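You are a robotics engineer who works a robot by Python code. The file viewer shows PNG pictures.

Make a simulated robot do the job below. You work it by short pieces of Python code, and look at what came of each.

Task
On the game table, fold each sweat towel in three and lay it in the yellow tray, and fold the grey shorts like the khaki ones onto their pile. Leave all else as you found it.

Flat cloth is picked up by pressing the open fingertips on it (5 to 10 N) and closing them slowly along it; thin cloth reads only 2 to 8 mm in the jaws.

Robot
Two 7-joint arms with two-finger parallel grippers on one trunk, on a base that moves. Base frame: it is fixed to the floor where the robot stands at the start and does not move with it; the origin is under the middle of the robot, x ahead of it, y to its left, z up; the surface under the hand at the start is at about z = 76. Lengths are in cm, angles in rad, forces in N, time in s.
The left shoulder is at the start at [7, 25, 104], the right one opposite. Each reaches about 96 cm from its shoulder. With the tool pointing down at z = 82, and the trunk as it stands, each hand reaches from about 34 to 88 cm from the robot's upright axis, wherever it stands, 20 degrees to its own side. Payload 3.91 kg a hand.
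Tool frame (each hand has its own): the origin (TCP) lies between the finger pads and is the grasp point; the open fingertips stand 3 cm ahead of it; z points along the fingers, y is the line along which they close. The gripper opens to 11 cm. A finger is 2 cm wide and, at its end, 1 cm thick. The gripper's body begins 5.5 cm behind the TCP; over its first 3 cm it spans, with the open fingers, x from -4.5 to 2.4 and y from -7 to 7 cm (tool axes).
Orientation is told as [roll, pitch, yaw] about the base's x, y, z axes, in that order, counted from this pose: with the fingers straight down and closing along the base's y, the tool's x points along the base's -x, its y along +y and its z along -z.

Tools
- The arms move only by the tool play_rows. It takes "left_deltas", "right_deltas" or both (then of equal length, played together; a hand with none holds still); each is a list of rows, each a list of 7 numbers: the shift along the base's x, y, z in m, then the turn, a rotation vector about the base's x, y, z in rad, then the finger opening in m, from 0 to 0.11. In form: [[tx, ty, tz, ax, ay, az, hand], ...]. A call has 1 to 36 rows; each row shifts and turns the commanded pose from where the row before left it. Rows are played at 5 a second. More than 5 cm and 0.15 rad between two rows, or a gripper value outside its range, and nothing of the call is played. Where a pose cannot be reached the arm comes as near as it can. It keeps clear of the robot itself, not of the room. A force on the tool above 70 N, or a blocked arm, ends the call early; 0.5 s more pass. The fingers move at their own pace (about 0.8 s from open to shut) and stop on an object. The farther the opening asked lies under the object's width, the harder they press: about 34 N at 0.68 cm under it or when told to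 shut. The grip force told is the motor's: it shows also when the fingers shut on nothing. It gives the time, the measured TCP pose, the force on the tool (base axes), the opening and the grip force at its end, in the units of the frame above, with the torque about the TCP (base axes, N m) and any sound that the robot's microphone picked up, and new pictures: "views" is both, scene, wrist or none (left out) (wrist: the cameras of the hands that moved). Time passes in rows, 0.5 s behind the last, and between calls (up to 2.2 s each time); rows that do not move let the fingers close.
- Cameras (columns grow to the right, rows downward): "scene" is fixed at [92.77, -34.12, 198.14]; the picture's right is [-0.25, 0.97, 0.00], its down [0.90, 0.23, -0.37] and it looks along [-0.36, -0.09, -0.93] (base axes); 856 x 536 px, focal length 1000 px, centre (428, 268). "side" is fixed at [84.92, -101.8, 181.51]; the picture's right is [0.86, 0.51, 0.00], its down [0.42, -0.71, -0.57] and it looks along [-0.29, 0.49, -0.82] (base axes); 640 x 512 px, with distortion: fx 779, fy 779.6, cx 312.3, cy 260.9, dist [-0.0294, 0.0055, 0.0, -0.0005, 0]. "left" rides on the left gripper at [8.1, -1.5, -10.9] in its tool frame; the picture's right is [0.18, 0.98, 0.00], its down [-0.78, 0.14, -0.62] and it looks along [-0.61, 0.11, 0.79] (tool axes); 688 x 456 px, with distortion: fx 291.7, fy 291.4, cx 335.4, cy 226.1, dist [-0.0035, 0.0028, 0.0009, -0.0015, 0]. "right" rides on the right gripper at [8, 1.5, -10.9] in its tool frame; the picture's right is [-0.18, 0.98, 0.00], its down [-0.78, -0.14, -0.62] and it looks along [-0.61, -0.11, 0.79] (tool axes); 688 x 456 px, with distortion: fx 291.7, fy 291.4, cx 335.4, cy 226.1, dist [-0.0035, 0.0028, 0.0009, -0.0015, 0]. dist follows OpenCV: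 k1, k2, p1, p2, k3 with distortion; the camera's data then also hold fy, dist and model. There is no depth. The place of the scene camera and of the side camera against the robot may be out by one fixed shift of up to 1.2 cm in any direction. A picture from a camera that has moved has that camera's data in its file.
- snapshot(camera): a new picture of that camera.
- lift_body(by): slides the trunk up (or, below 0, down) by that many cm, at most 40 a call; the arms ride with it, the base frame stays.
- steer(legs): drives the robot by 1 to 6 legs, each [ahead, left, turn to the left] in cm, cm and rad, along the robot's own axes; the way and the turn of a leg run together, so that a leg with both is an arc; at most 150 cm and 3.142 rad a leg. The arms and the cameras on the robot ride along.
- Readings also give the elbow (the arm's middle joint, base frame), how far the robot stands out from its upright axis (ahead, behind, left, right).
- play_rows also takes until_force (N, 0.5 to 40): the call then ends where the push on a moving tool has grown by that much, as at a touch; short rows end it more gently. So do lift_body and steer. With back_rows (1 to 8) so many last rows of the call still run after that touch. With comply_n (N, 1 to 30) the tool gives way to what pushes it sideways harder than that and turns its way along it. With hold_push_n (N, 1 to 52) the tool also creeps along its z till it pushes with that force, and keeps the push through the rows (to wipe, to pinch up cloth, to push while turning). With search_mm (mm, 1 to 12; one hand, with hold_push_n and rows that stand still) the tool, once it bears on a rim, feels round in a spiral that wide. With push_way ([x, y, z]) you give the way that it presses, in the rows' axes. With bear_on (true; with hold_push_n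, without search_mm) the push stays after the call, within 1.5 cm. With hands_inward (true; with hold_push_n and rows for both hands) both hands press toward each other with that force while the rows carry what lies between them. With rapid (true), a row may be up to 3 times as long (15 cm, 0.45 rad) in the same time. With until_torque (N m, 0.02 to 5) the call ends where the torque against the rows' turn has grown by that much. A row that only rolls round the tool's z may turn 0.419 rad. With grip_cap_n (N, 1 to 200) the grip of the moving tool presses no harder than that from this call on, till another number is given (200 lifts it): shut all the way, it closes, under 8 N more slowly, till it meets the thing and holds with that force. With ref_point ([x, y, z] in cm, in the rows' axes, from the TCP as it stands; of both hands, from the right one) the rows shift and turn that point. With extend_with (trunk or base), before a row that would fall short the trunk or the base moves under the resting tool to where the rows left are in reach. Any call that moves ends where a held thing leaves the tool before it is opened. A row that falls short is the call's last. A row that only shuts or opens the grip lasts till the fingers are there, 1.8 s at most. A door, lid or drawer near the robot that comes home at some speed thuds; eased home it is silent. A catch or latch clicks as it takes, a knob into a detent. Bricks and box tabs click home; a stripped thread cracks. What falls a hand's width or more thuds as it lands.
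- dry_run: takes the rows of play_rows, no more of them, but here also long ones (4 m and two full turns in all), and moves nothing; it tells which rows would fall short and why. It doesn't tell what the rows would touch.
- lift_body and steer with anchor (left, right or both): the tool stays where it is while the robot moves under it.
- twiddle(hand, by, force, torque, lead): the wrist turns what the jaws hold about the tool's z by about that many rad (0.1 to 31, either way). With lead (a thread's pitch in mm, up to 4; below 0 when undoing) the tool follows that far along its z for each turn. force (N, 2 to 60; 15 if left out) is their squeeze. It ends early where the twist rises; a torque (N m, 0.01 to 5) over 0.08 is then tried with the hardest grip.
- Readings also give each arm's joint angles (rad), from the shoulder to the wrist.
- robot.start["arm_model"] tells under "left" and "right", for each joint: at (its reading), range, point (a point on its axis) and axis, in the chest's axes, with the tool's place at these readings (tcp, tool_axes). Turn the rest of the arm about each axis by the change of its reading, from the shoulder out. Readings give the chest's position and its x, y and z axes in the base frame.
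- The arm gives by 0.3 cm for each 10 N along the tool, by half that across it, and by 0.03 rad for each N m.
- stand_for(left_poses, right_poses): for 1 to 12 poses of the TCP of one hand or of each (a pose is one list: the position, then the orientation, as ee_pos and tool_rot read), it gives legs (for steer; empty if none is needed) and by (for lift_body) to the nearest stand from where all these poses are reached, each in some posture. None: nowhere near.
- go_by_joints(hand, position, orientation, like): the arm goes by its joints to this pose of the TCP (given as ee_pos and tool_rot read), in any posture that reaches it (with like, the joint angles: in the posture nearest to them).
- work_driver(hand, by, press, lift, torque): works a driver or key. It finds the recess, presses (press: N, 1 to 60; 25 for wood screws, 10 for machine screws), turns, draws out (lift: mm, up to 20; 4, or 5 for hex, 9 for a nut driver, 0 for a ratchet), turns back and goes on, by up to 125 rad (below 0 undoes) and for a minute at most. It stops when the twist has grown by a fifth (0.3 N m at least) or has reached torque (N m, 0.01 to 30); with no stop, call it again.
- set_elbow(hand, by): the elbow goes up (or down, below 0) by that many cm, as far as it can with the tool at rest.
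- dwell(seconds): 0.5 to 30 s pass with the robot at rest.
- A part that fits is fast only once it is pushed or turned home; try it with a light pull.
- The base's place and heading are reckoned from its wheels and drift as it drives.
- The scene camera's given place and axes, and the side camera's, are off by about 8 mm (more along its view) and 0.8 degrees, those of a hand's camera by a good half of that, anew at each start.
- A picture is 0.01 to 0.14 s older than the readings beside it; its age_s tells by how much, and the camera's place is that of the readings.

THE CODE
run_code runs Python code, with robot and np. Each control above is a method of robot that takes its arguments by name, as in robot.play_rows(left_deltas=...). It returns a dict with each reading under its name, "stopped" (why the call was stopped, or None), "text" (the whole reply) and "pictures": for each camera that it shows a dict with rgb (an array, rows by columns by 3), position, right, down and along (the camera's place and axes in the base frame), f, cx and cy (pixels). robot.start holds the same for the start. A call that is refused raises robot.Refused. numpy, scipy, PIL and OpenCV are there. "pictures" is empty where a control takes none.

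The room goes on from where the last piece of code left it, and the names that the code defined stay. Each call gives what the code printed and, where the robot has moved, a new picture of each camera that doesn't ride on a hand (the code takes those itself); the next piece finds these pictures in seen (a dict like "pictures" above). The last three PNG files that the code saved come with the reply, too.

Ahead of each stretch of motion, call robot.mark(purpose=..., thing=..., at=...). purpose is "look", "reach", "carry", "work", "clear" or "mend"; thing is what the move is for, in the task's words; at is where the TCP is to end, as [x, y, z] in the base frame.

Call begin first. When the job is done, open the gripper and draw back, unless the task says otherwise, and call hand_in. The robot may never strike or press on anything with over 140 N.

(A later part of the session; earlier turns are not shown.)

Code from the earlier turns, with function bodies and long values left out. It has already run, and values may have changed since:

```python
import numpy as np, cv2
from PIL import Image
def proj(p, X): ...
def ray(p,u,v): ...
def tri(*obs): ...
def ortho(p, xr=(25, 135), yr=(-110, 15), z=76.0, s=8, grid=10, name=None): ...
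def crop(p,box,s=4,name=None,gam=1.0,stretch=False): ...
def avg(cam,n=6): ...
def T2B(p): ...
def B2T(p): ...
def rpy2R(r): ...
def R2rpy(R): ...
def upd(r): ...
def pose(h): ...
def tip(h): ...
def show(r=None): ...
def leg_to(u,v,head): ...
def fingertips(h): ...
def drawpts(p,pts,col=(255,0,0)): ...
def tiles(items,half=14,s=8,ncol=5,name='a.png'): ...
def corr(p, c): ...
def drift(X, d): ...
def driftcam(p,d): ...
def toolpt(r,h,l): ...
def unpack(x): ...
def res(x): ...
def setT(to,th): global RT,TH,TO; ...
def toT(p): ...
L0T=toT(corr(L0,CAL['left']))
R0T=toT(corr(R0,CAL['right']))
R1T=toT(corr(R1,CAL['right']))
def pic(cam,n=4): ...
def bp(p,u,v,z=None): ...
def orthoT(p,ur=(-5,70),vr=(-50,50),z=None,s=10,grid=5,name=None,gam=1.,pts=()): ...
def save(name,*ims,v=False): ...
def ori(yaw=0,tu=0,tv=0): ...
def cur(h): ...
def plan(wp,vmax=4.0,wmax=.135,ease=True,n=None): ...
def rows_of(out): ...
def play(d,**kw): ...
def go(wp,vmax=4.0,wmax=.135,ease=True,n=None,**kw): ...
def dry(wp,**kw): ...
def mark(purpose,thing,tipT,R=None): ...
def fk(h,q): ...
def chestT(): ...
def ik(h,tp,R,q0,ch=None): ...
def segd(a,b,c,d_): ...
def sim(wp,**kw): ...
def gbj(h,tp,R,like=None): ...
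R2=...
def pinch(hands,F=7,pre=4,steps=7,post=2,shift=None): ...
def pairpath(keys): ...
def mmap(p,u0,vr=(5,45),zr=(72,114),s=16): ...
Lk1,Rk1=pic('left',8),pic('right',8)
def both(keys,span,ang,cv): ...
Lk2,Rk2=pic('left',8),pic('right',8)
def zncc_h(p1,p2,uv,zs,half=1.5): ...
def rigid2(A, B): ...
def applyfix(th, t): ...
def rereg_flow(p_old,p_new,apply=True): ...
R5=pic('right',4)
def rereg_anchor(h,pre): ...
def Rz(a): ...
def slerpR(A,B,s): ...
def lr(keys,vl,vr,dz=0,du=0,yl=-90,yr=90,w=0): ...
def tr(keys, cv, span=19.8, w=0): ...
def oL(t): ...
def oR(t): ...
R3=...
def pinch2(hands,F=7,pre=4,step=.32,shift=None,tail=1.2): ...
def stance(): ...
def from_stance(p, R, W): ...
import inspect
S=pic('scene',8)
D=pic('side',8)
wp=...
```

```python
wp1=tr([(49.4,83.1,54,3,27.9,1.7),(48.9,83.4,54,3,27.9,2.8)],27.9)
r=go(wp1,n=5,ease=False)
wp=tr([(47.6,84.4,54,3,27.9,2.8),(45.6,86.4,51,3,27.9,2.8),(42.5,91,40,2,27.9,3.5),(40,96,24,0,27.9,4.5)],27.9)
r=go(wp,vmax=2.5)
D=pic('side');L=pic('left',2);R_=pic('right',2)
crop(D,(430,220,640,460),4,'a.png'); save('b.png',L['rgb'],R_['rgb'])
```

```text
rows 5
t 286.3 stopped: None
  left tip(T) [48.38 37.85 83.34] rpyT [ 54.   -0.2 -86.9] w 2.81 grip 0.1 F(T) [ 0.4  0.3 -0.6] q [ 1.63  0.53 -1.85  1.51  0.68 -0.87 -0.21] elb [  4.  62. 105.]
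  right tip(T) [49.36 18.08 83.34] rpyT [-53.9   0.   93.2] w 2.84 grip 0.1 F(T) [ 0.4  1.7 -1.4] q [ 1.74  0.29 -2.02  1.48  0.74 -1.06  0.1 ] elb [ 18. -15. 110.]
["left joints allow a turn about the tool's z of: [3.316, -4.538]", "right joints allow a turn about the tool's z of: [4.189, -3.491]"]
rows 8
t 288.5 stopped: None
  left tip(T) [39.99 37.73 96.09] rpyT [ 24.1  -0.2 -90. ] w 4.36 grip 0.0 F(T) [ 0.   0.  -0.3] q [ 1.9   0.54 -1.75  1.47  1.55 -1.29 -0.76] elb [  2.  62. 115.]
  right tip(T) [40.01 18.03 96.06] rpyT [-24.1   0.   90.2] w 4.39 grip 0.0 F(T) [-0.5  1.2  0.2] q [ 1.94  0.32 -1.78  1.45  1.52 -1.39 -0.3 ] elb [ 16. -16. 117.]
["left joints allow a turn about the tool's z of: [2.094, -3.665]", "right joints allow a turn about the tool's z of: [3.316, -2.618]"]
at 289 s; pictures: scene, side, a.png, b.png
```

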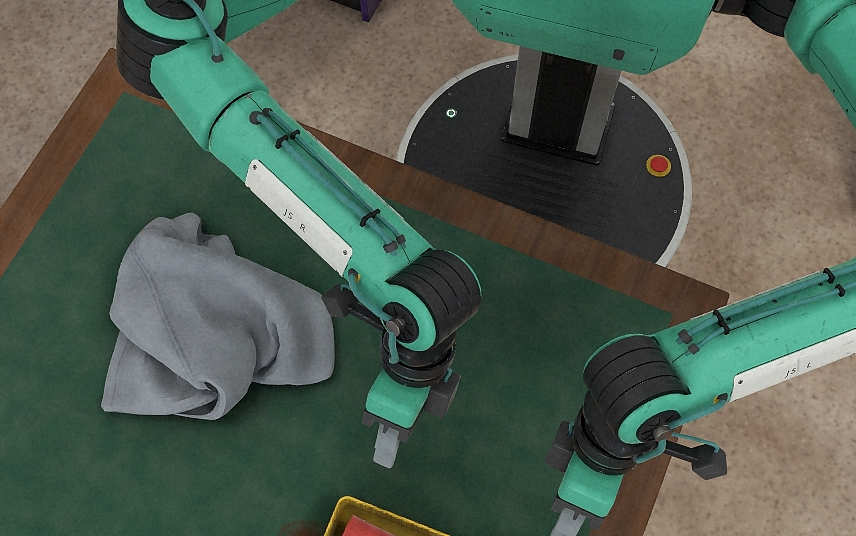

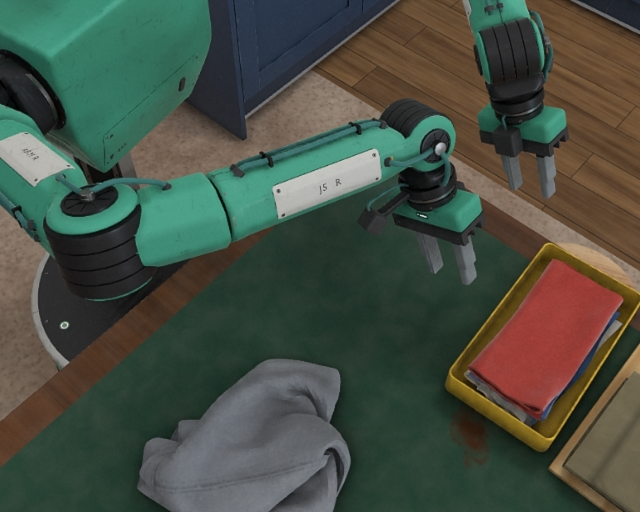

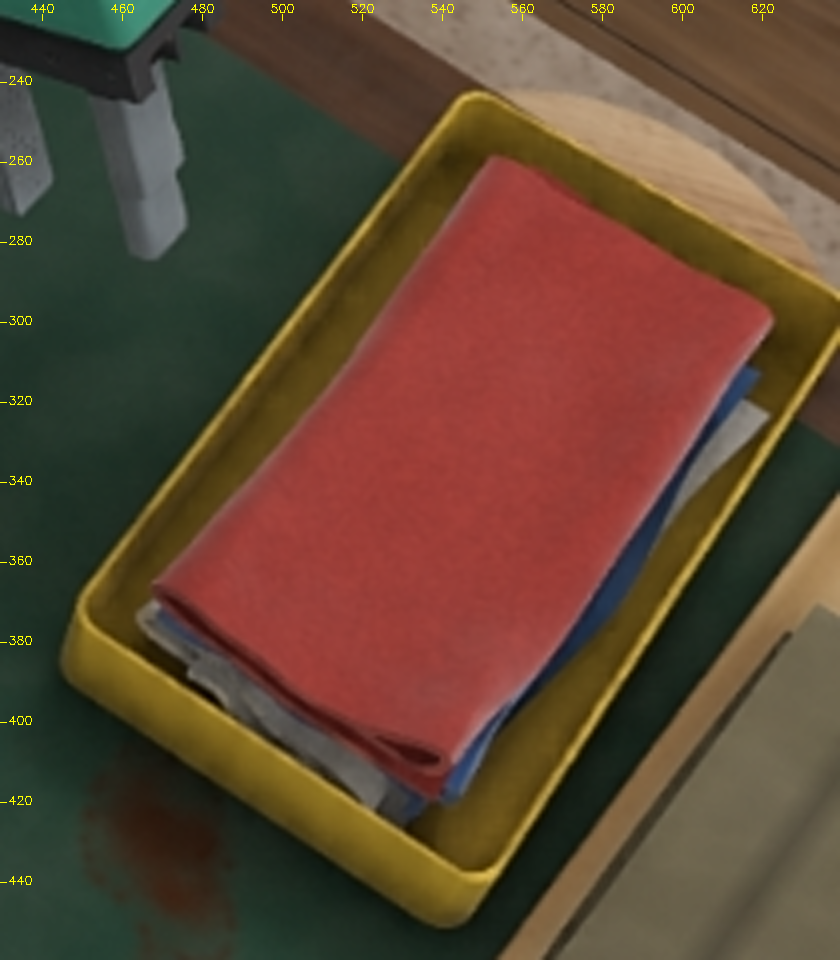

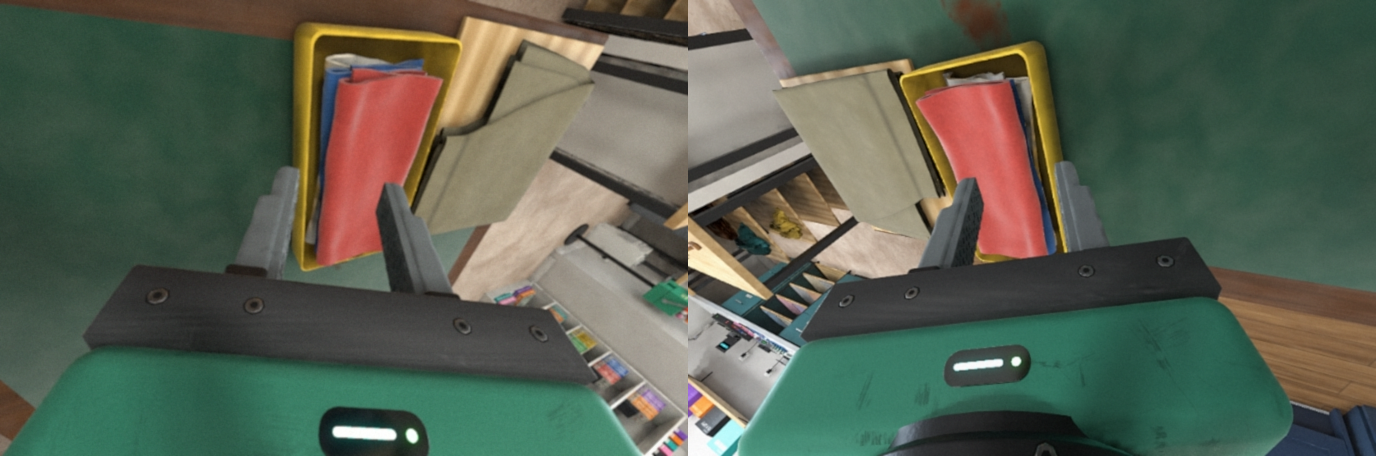

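```python
Lk3=pic('left',8);Rk3=pic('right',8);Dk3=pic('side',8);Sk3=pic('scene',8)
a=orthoT(Lk3,(58,98),(8,52),z=79.0,s=15);b=orthoT(Rk3,(58,98),(8,52),z=79.0,s=15);c=orthoT(Dk3,(58,98),(8,52),z=79.0,s=15)
save('a.png',a,b)
crop(Lk3,(400,10,610,250),4,'b.png')
crop(Rk3,(70,50,270,250),4,'c.png')
```

```text
at 289 s; pictures: a.png, b.png, c.png
```

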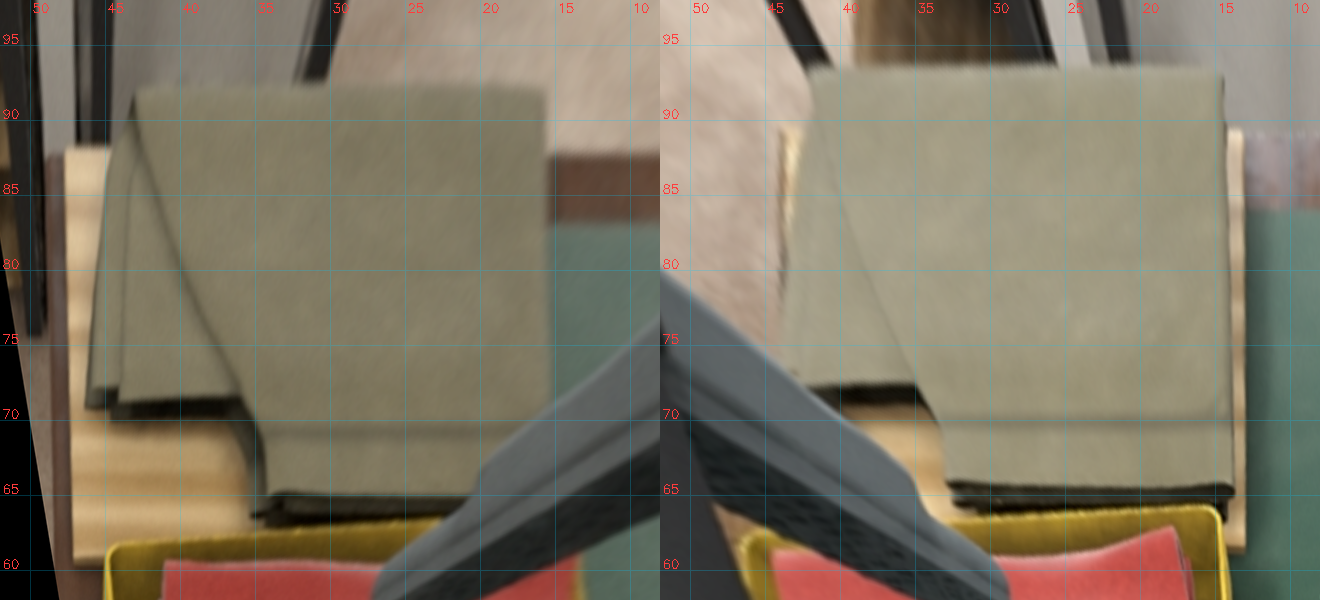

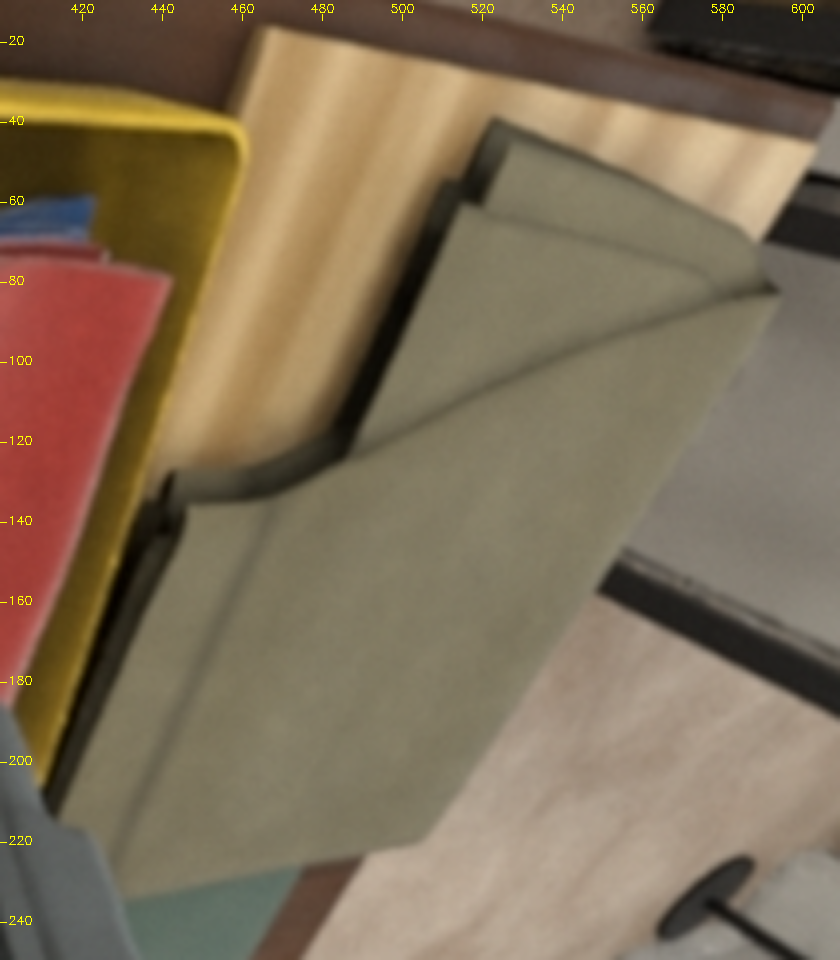

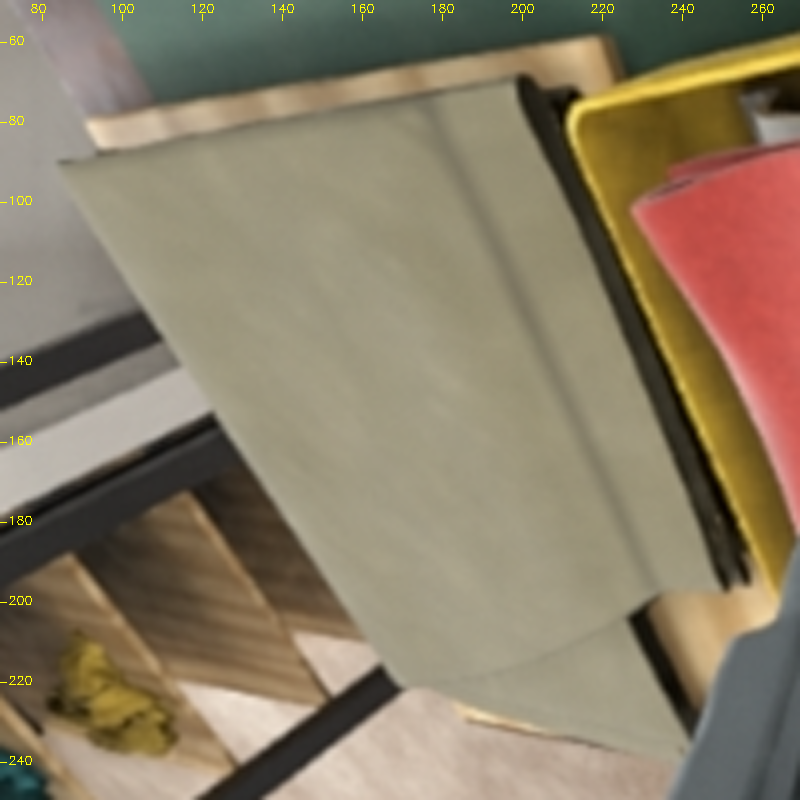

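```python
print('waist L',tri((Lk3,446,136),(Rk3,250,196)))
print('far L',tri((Lk3,594,83),(Rk3,171,220)))
print('far R',tri((Lk3,506,220),(Rk3,84,90)))
print('band L',tri((Lk3,467,134),(Rk3,234,197)))
print('cross',tri((Lk3,487,123),(Rk3,227,204)))
crop(Dk3,(530,330,640,512),5,'a.png')
for z in(79,80,81): print(z,bp(Rk3,199,70,z),bp(Lk3,515,61,z))
```

```text
waist L (array([66.91758231, 33.51748956, 77.63986552]), [np.float64(0.3491617105899753), np.float64(0.3491617105899765)])
far L (array([94.84364203, 42.93786288, 77.62077583]), [np.float64(0.20047615927100143), np.float64(0.2004761592710157)])
far R (array([94.64338453, 14.58087568, 77.99357398]), [np.float64(0.10492787375317962), np.float64(0.1049278737531787)])
band L (array([70.64453652, 33.96595213, 77.85745365]), [np.float64(0.30193591159296224), np.float64(0.301935911592953)])
cross (array([73.39655324, 35.78279681, 77.95674265]), [np.float64(0.1511230751726592), np.float64(0.15112307517266604)])
79 [65.52359597 13.87675957 79.        ] [71.31569116 44.05772131 79.        ]
80 [64.41065169 13.74220339 80.        ] [69.98006199 44.12123811 80.        ]
81 [63.29770741 13.60764721 81.        ] [68.64443282 44.18475492 81.        ]
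at 289 s; pictures: a.png
```

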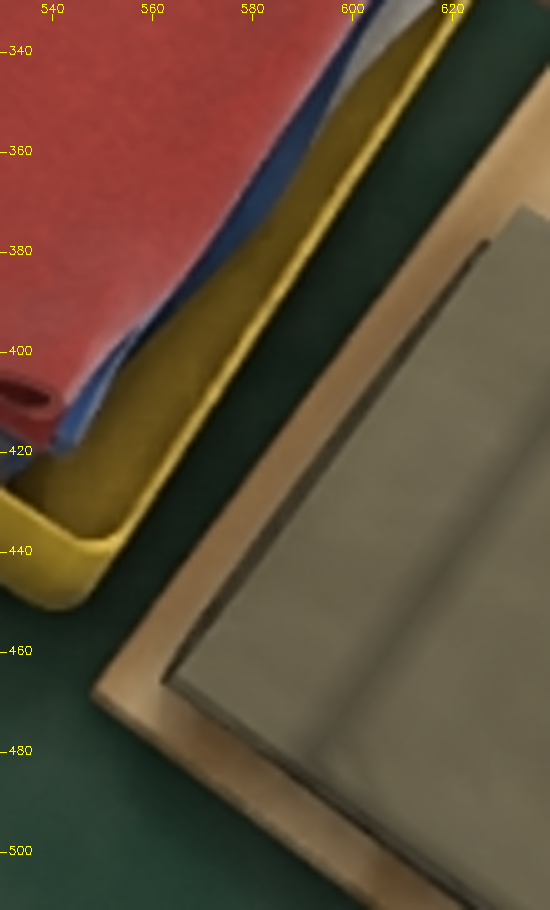

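```python
print('waist R',tri((Dk3,565,465.5),(Rk3,199,70)))
print('waist L',tri((Dk3,634,371),(Rk3,250,196)),tri((Dk3,634,371),(Lk3,446,136)))
print('band R',tri((Dk3,590,484),(Rk3,177,73)))
print('board nearR',tri((Dk3,548,468),(Rk3,221,59)))
print('tray farR',tri((Dk3,551,437),(Rk3,213,78)))
print('tray nearR',tri((Dk3,449,372),(Rk3,1040-688,43)))
print('tray nearL',tri((Dk3,548,243),(Lk3,300,25)))
print(stance())
```

```text
waist R (array([64.91276714, 13.51823098, 79.32041499]), [np.float64(0.342349917393722), np.float64(0.3423499173937296)])
waist L (array([64.95554379, 31.92580764, 79.79903998]), [np.float64(0.10243942428400624), np.float64(0.10243942428402149)]) (array([65.33400358, 33.52073544, 78.02728479]), [np.float64(0.5668812695562586), np.float64(0.5668812695562672)])
band R (array([68.79266293, 13.48064803, 79.41433322]), [np.float64(0.35950824977789086), np.float64(0.3595082497778882)])
board nearR (array([63.35657934, 12.98469871, 76.65260995]), [np.float64(0.3850699223337216), np.float64(0.3850699223337202)])
tray farR (array([61.2807353 , 14.48285109, 81.29533144]), [np.float64(0.07063024952662107), np.float64(0.07063024952663112)])
tray nearR (array([44.64210371, 13.58916674, 79.93003803]), [np.float64(0.33576969704629356), np.float64(0.3357696970463017)])
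tray nearL (array([42.98946487, 43.88386468, 78.93297631]), [np.float64(0.14214275455152145), np.float64(0.1421427545515192)])
(np.float64(-31.99769327750488), np.float64(12.934064344065042), np.float64(8.077540798980907))
at 289 s; pictures: none, as the robot has not moved
```

```python
def big(p,s=2,rot=0,gam=.8):
    a=cv2.resize(p['rgb'],None,fx=s,fy=s,interpolation=cv2.INTER_CUBIC); a=(255*(a/255.)**gam).astype(np.uint8)
    return np.ascontiguousarray(np.rot90(a,rot))
Image.fromarray(big(Rk3,2,2)).save('a.png'); Image.fromarray(big(Lk3,2,2)).save('b.png')
save('c.png',big(Lk1,1,2),big(Lk2,1,2))
for n in('Lk1','Lk2','Lk3','Rk3','L0T','L1T'): print(n,globals()[n]['position'].round(0),np.round(globals()[n]['along'],2))
```

```text
Lk1 [ 45.  47. 101.] [ 0.51 -0.59 -0.63]
Lk2 [ 36.  46. 103.] [ 0.45 -0.6  -0.67]
Lk3 [ 33.  46. 108.] [ 0.42 -0.6  -0.68]
Rk3 [ 33.  10. 109.] [ 0.42  0.61 -0.67]
L0T [  9.  50. 104.] [ 0.57  0.22 -0.79]
L1T [ 14.  19. 104.] [ 0.6   0.12 -0.79]
at 289 s; pictures: a.png, b.png, c.png
```

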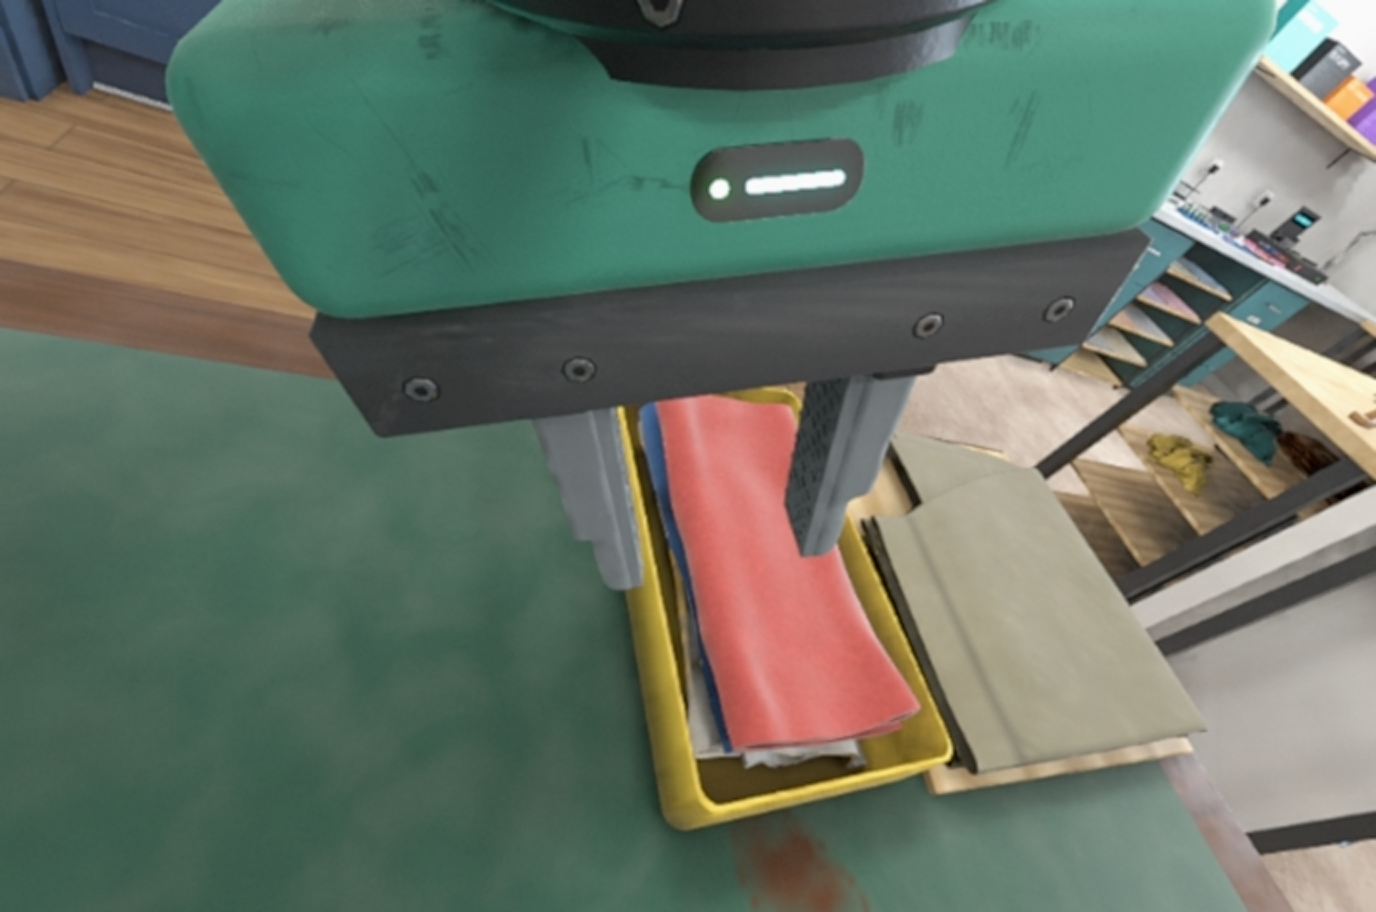

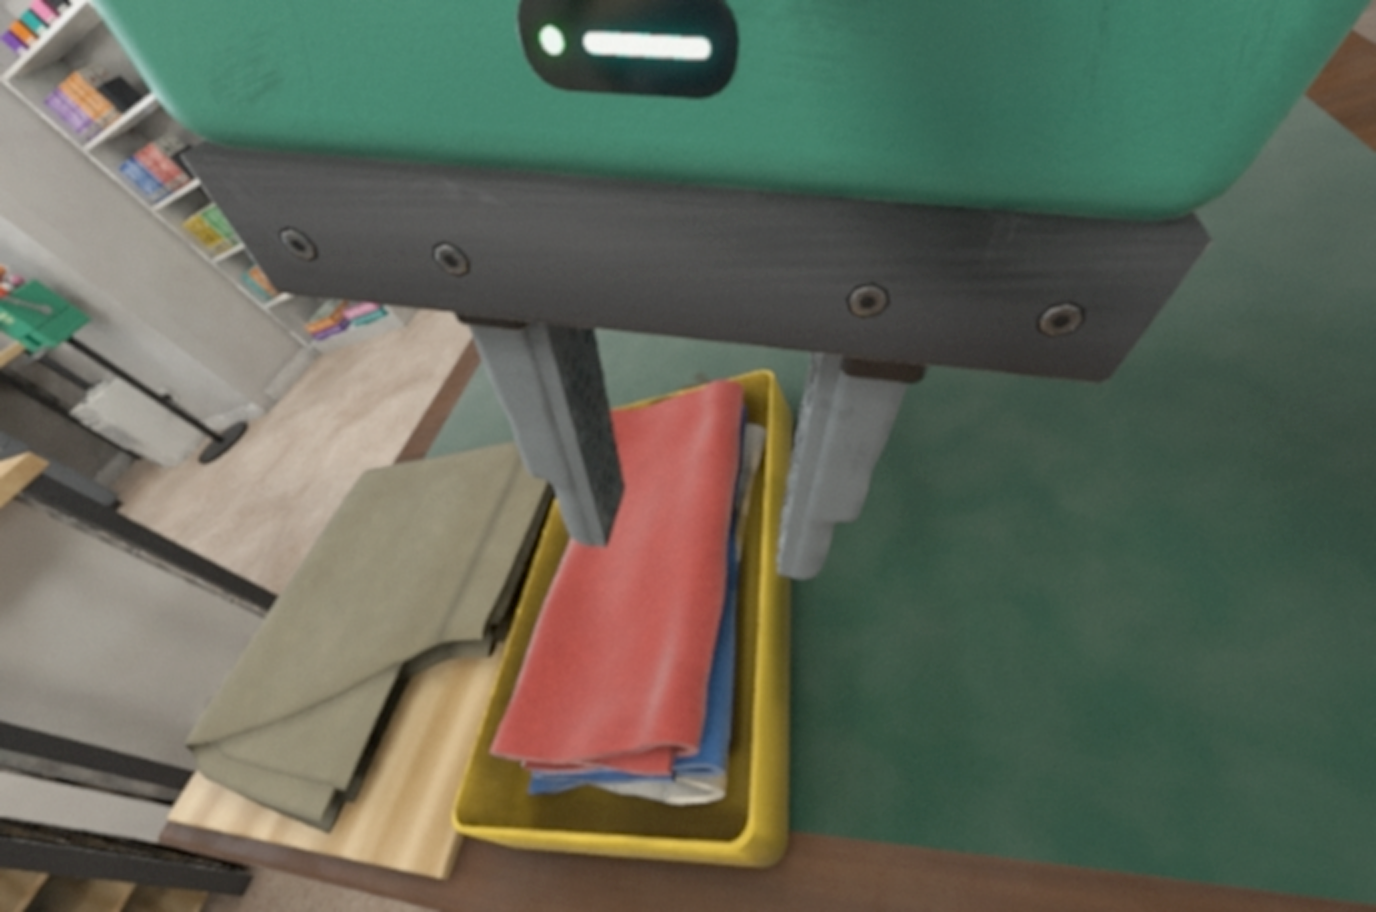

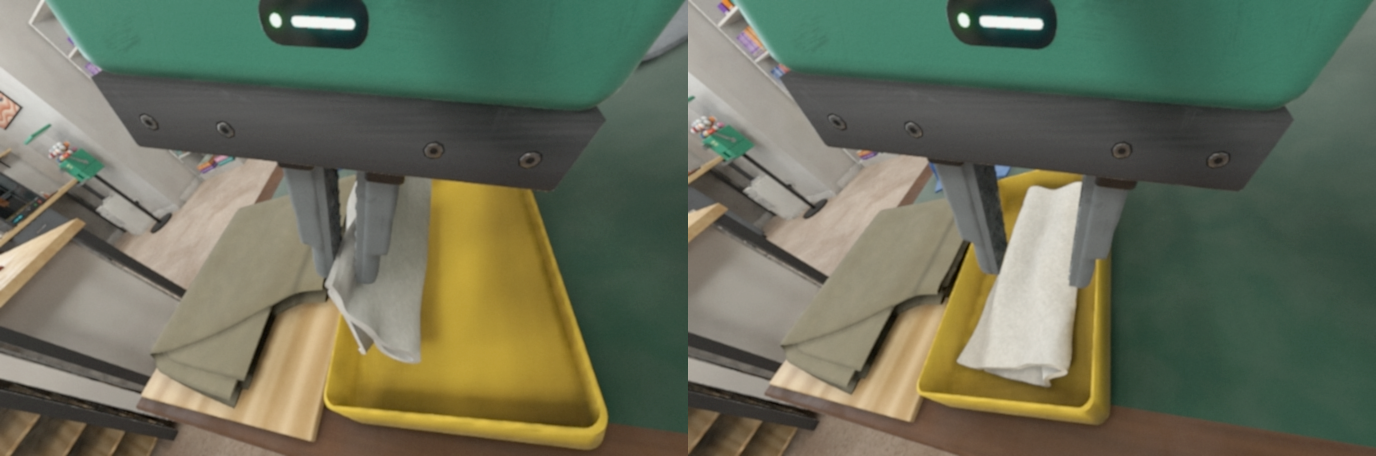

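```python
def pano(p,az=(100,-100),el=(25,-70),s=6,gam=.8):
    A=np.radians(np.linspace(az[0],az[1],int(abs(az[0]-az[1])*s))); E=np.radians(np.linspace(el[0],el[1],int(abs(el[0]-el[1])*s)))
    Ee,Aa=np.meshgrid(E,A,indexing='ij'); d=np.stack([np.cos(Ee)*np.cos(Aa),np.cos(Ee)*np.sin(Aa),np.sin(Ee)],-1)
    uv=proj(p,p['position']+100*d).astype(np.float32); uv[(d@p['along'])<.45]=-10
    im=cv2.remap(np.ascontiguousarray(p['rgb']),uv[...,0],uv[...,1],cv2.INTER_CUBIC); im=(255*(im/255.)**gam).astype(np.uint8)
    for a in range(min(az),max(az)+1,10): cv2.putText(im,str(a),(int((az[0]-a)*s)-8,12),0,.4,(255,0,0),1)
    for e in range(min(el),max(el)+1,10): cv2.putText(im,str(e),(2,int((el[0]-e)*s)+4),0,.4,(255,0,0),1)
    return im
Image.fromarray(pano(Rk3,(130,-30),(20,-60),8)).save('a.png'); Image.fromarray(pano(Lk3,(40,-120),(20,-60),8)).save('b.png')
save('c.png',pano(R5,(60,-60),(40,-40),6),pano(L0T,(100,-20),(10,-70),6))
```

```text
at 289 s; pictures: a.png, b.png, c.png
```

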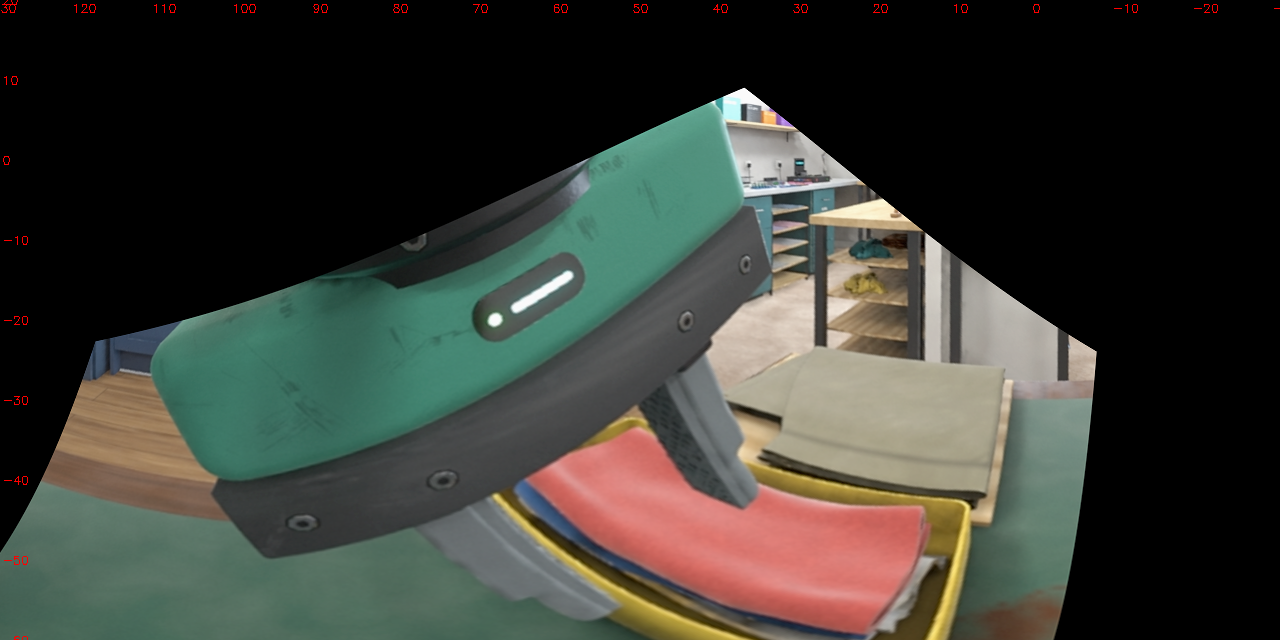

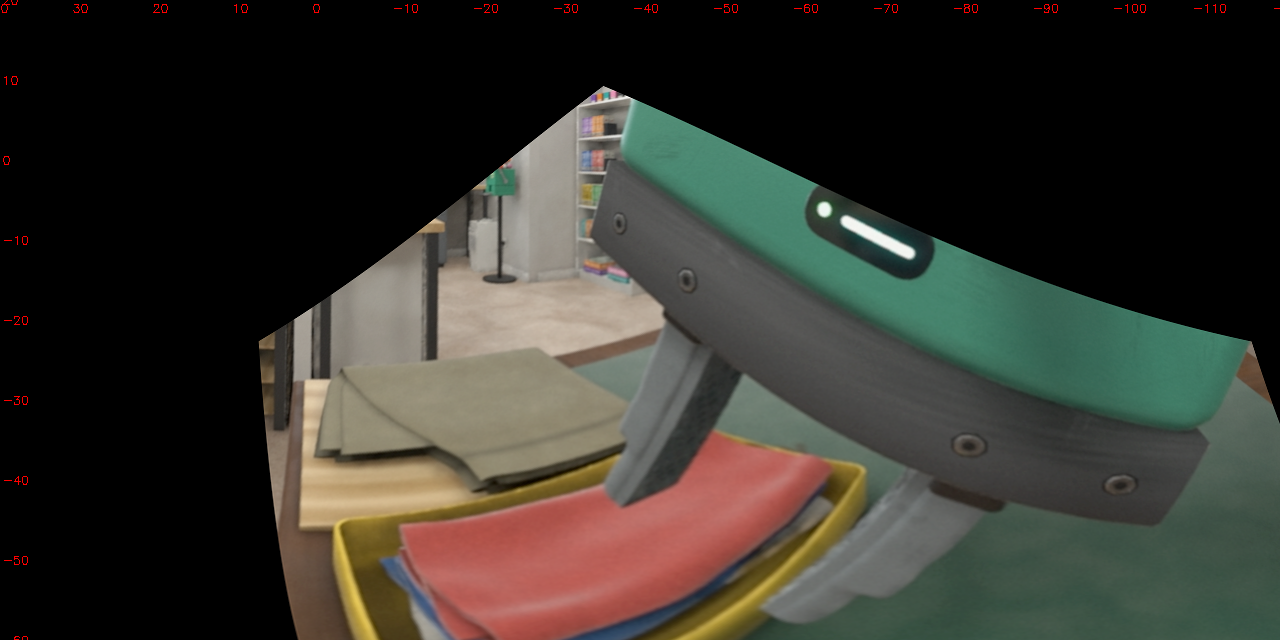

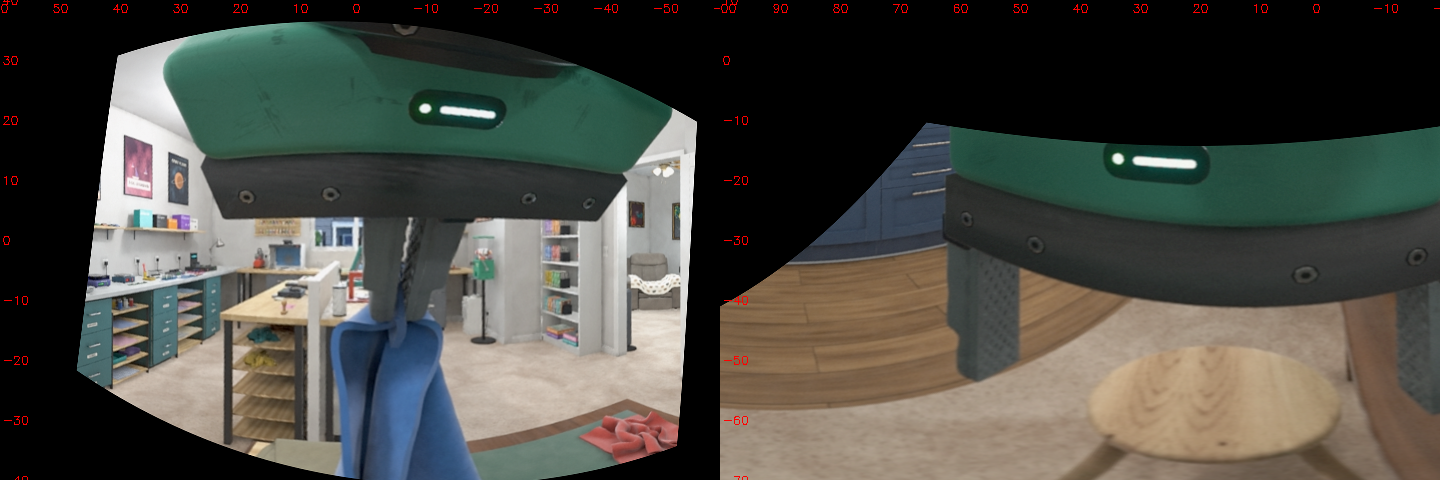

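```python
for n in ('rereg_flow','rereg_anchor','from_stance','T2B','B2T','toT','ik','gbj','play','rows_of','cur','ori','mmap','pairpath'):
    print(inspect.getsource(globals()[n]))
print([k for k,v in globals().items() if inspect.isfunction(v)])
a=orthoT(Dk3,(-120,150),(-80,220),z=0,s=3,grid=20); b=orthoT(Sk3,(-120,150),(-80,220),z=0,s=3,grid=20)
save('a.png',a,b)
c=orthoT(L0T,(-40,230),(0,300),z=0,s=3,grid=20)
Image.fromarray(c).save('b.png')
```

```text
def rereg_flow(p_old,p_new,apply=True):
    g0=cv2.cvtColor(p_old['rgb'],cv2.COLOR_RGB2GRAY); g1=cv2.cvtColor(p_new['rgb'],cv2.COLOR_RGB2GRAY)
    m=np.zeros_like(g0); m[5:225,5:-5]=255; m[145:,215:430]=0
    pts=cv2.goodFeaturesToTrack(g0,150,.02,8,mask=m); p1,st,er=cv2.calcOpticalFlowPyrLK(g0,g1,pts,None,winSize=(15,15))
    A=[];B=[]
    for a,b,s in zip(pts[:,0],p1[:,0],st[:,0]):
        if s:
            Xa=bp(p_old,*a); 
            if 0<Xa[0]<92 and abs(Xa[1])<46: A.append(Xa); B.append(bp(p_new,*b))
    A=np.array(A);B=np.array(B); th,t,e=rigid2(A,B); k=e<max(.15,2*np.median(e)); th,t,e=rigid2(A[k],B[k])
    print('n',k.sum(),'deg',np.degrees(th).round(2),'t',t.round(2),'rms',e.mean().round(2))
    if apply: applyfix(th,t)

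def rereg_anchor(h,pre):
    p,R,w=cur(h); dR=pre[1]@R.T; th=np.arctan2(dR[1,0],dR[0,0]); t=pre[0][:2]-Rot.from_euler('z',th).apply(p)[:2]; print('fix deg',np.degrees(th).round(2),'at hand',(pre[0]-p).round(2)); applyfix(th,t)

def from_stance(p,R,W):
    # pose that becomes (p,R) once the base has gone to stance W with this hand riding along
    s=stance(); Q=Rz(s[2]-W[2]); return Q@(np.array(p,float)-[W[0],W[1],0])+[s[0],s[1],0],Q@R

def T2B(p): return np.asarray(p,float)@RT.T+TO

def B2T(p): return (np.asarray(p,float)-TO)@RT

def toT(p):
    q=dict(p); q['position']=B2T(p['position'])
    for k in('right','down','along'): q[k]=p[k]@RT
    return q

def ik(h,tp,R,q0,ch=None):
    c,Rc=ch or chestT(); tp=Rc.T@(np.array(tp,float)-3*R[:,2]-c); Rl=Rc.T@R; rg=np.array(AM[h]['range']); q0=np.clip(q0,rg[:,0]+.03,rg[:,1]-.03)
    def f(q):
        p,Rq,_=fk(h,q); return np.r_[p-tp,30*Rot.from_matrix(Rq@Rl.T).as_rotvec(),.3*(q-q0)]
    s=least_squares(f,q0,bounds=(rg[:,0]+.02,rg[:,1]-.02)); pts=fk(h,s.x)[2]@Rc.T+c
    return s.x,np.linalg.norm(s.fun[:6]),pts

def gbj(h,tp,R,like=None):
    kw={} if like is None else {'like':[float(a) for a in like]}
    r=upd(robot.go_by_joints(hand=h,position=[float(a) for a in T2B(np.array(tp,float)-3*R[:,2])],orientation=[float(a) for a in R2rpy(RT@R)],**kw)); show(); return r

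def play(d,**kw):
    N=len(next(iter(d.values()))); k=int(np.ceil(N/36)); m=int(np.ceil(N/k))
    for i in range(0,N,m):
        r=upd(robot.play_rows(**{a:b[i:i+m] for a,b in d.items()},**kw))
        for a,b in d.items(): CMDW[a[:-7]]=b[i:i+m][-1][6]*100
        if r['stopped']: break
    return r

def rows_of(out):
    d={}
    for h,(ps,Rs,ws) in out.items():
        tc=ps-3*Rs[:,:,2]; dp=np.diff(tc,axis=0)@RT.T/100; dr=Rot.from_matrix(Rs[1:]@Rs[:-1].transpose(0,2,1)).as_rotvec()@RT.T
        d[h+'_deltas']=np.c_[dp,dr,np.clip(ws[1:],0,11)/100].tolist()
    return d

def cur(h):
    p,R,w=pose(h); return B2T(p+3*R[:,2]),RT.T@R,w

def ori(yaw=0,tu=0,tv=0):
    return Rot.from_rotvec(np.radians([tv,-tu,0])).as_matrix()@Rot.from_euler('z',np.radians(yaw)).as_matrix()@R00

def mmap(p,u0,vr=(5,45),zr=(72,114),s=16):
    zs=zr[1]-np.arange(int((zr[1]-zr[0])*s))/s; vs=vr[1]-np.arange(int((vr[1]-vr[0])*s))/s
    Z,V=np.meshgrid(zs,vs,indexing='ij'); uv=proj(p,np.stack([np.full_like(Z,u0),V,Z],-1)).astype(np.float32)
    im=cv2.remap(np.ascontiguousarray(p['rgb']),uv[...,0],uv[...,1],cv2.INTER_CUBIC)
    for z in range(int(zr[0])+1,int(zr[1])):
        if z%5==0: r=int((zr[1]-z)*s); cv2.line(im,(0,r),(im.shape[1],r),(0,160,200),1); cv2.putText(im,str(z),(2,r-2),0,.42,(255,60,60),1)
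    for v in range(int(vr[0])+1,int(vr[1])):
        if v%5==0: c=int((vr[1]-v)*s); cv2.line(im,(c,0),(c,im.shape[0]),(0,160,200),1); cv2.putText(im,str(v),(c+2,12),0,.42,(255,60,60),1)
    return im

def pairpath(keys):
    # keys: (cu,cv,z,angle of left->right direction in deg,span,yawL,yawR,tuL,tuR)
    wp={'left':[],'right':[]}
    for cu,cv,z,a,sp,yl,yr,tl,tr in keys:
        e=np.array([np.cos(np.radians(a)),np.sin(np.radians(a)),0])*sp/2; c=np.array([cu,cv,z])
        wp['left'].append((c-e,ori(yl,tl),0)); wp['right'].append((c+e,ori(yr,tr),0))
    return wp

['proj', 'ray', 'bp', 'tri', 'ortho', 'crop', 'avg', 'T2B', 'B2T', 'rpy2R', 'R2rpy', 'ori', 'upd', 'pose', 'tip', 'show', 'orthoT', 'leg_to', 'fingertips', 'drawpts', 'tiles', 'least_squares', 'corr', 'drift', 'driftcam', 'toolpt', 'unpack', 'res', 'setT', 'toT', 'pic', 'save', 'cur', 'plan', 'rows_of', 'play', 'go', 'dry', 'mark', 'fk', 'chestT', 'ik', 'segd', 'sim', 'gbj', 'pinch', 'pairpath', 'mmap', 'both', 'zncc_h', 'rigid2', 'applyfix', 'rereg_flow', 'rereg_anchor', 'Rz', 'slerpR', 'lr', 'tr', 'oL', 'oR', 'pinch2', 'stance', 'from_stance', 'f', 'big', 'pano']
at 289 s; pictures: a.png, b.png
```

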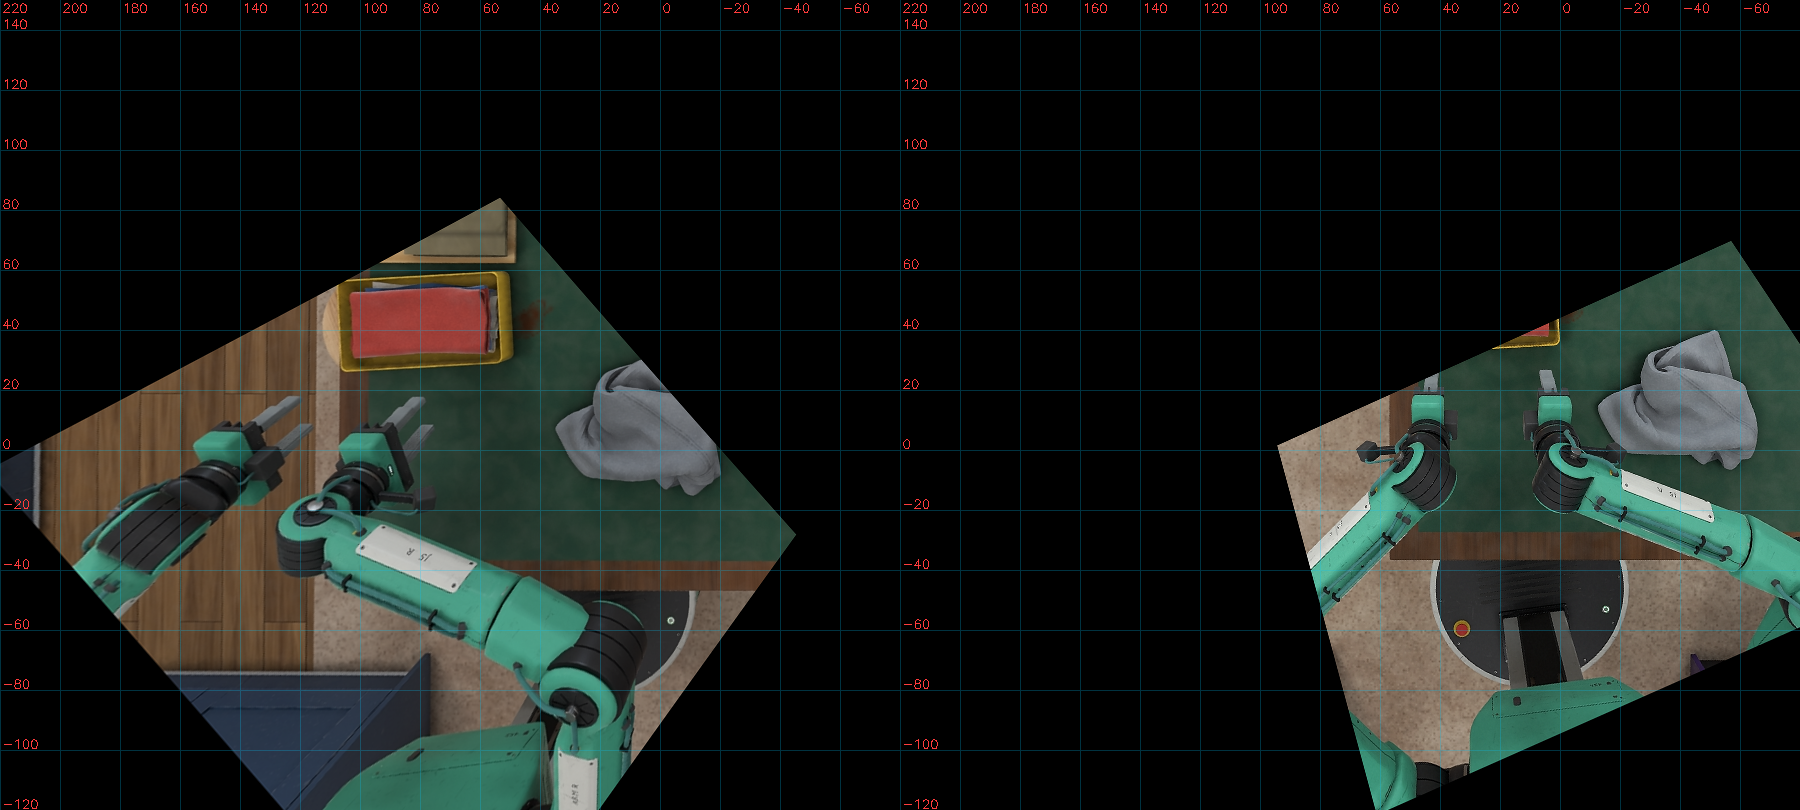

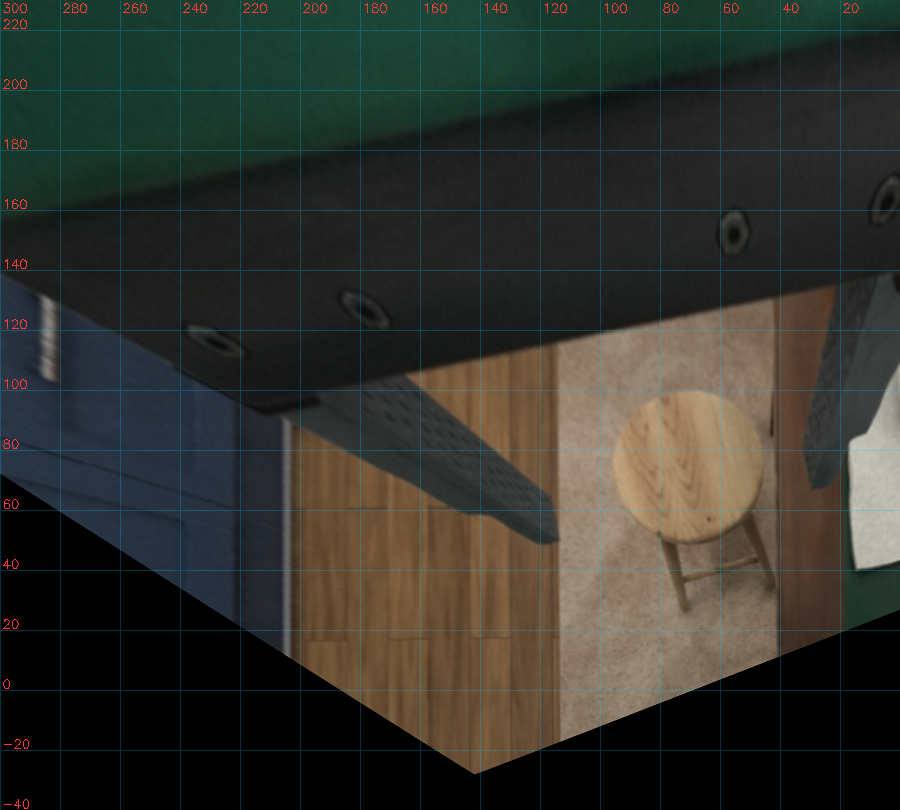

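```python
Sb=pic('scene',6); stb=stance(); preb={h:cur(h) for h in('left','right')}
W=(-32.5,-12,0)
Qv=Rz(W[2]-stb[2]); pr=Qv@(preb['right'][0]-[stb[0],stb[1],0])+[W[0],W[1],0]; print('right hand will be at',pr)
mark('reach','grey shorts',[20,-17,80])
r=upd(robot.steer(legs=[leg_to(W[0],W[1],np.radians(W[2]))])); show(); print(stance())
S=pic('scene',6);D=pic('side',4);L=pic('left',4);R_=pic('right',4)
save('b.png',L['rgb'],R_['rgb'])
```

```text
right hand will be at [ 39.50774328 -17.07294177  96.06195783]
t 290.7 stopped: None
  left tip(T) [42.2   2.71 96.11] rpyT [ 24.1  -0.  -98. ] w 4.36 grip 0.0 F(T) [ 0.3  0.2 -0.1] q [ 1.9   0.53 -1.75  1.46  1.55 -1.29 -0.77] elb [  8.  32. 115.]
  right tip(T) [ 39.45 -16.83  96.04] rpyT [-24.2   0.   82.2] w 4.39 grip 0.0 F(T) [0.3 1.1 0.1] q [ 1.94  0.32 -1.78  1.45  1.52 -1.39 -0.3 ] elb [ 11. -47. 117.]
(np.float64(-32.05622133413525), np.float64(-12.019876716749122), np.float64(0.17072322617554564))
at 291 s; pictures: scene, side, b.png
```

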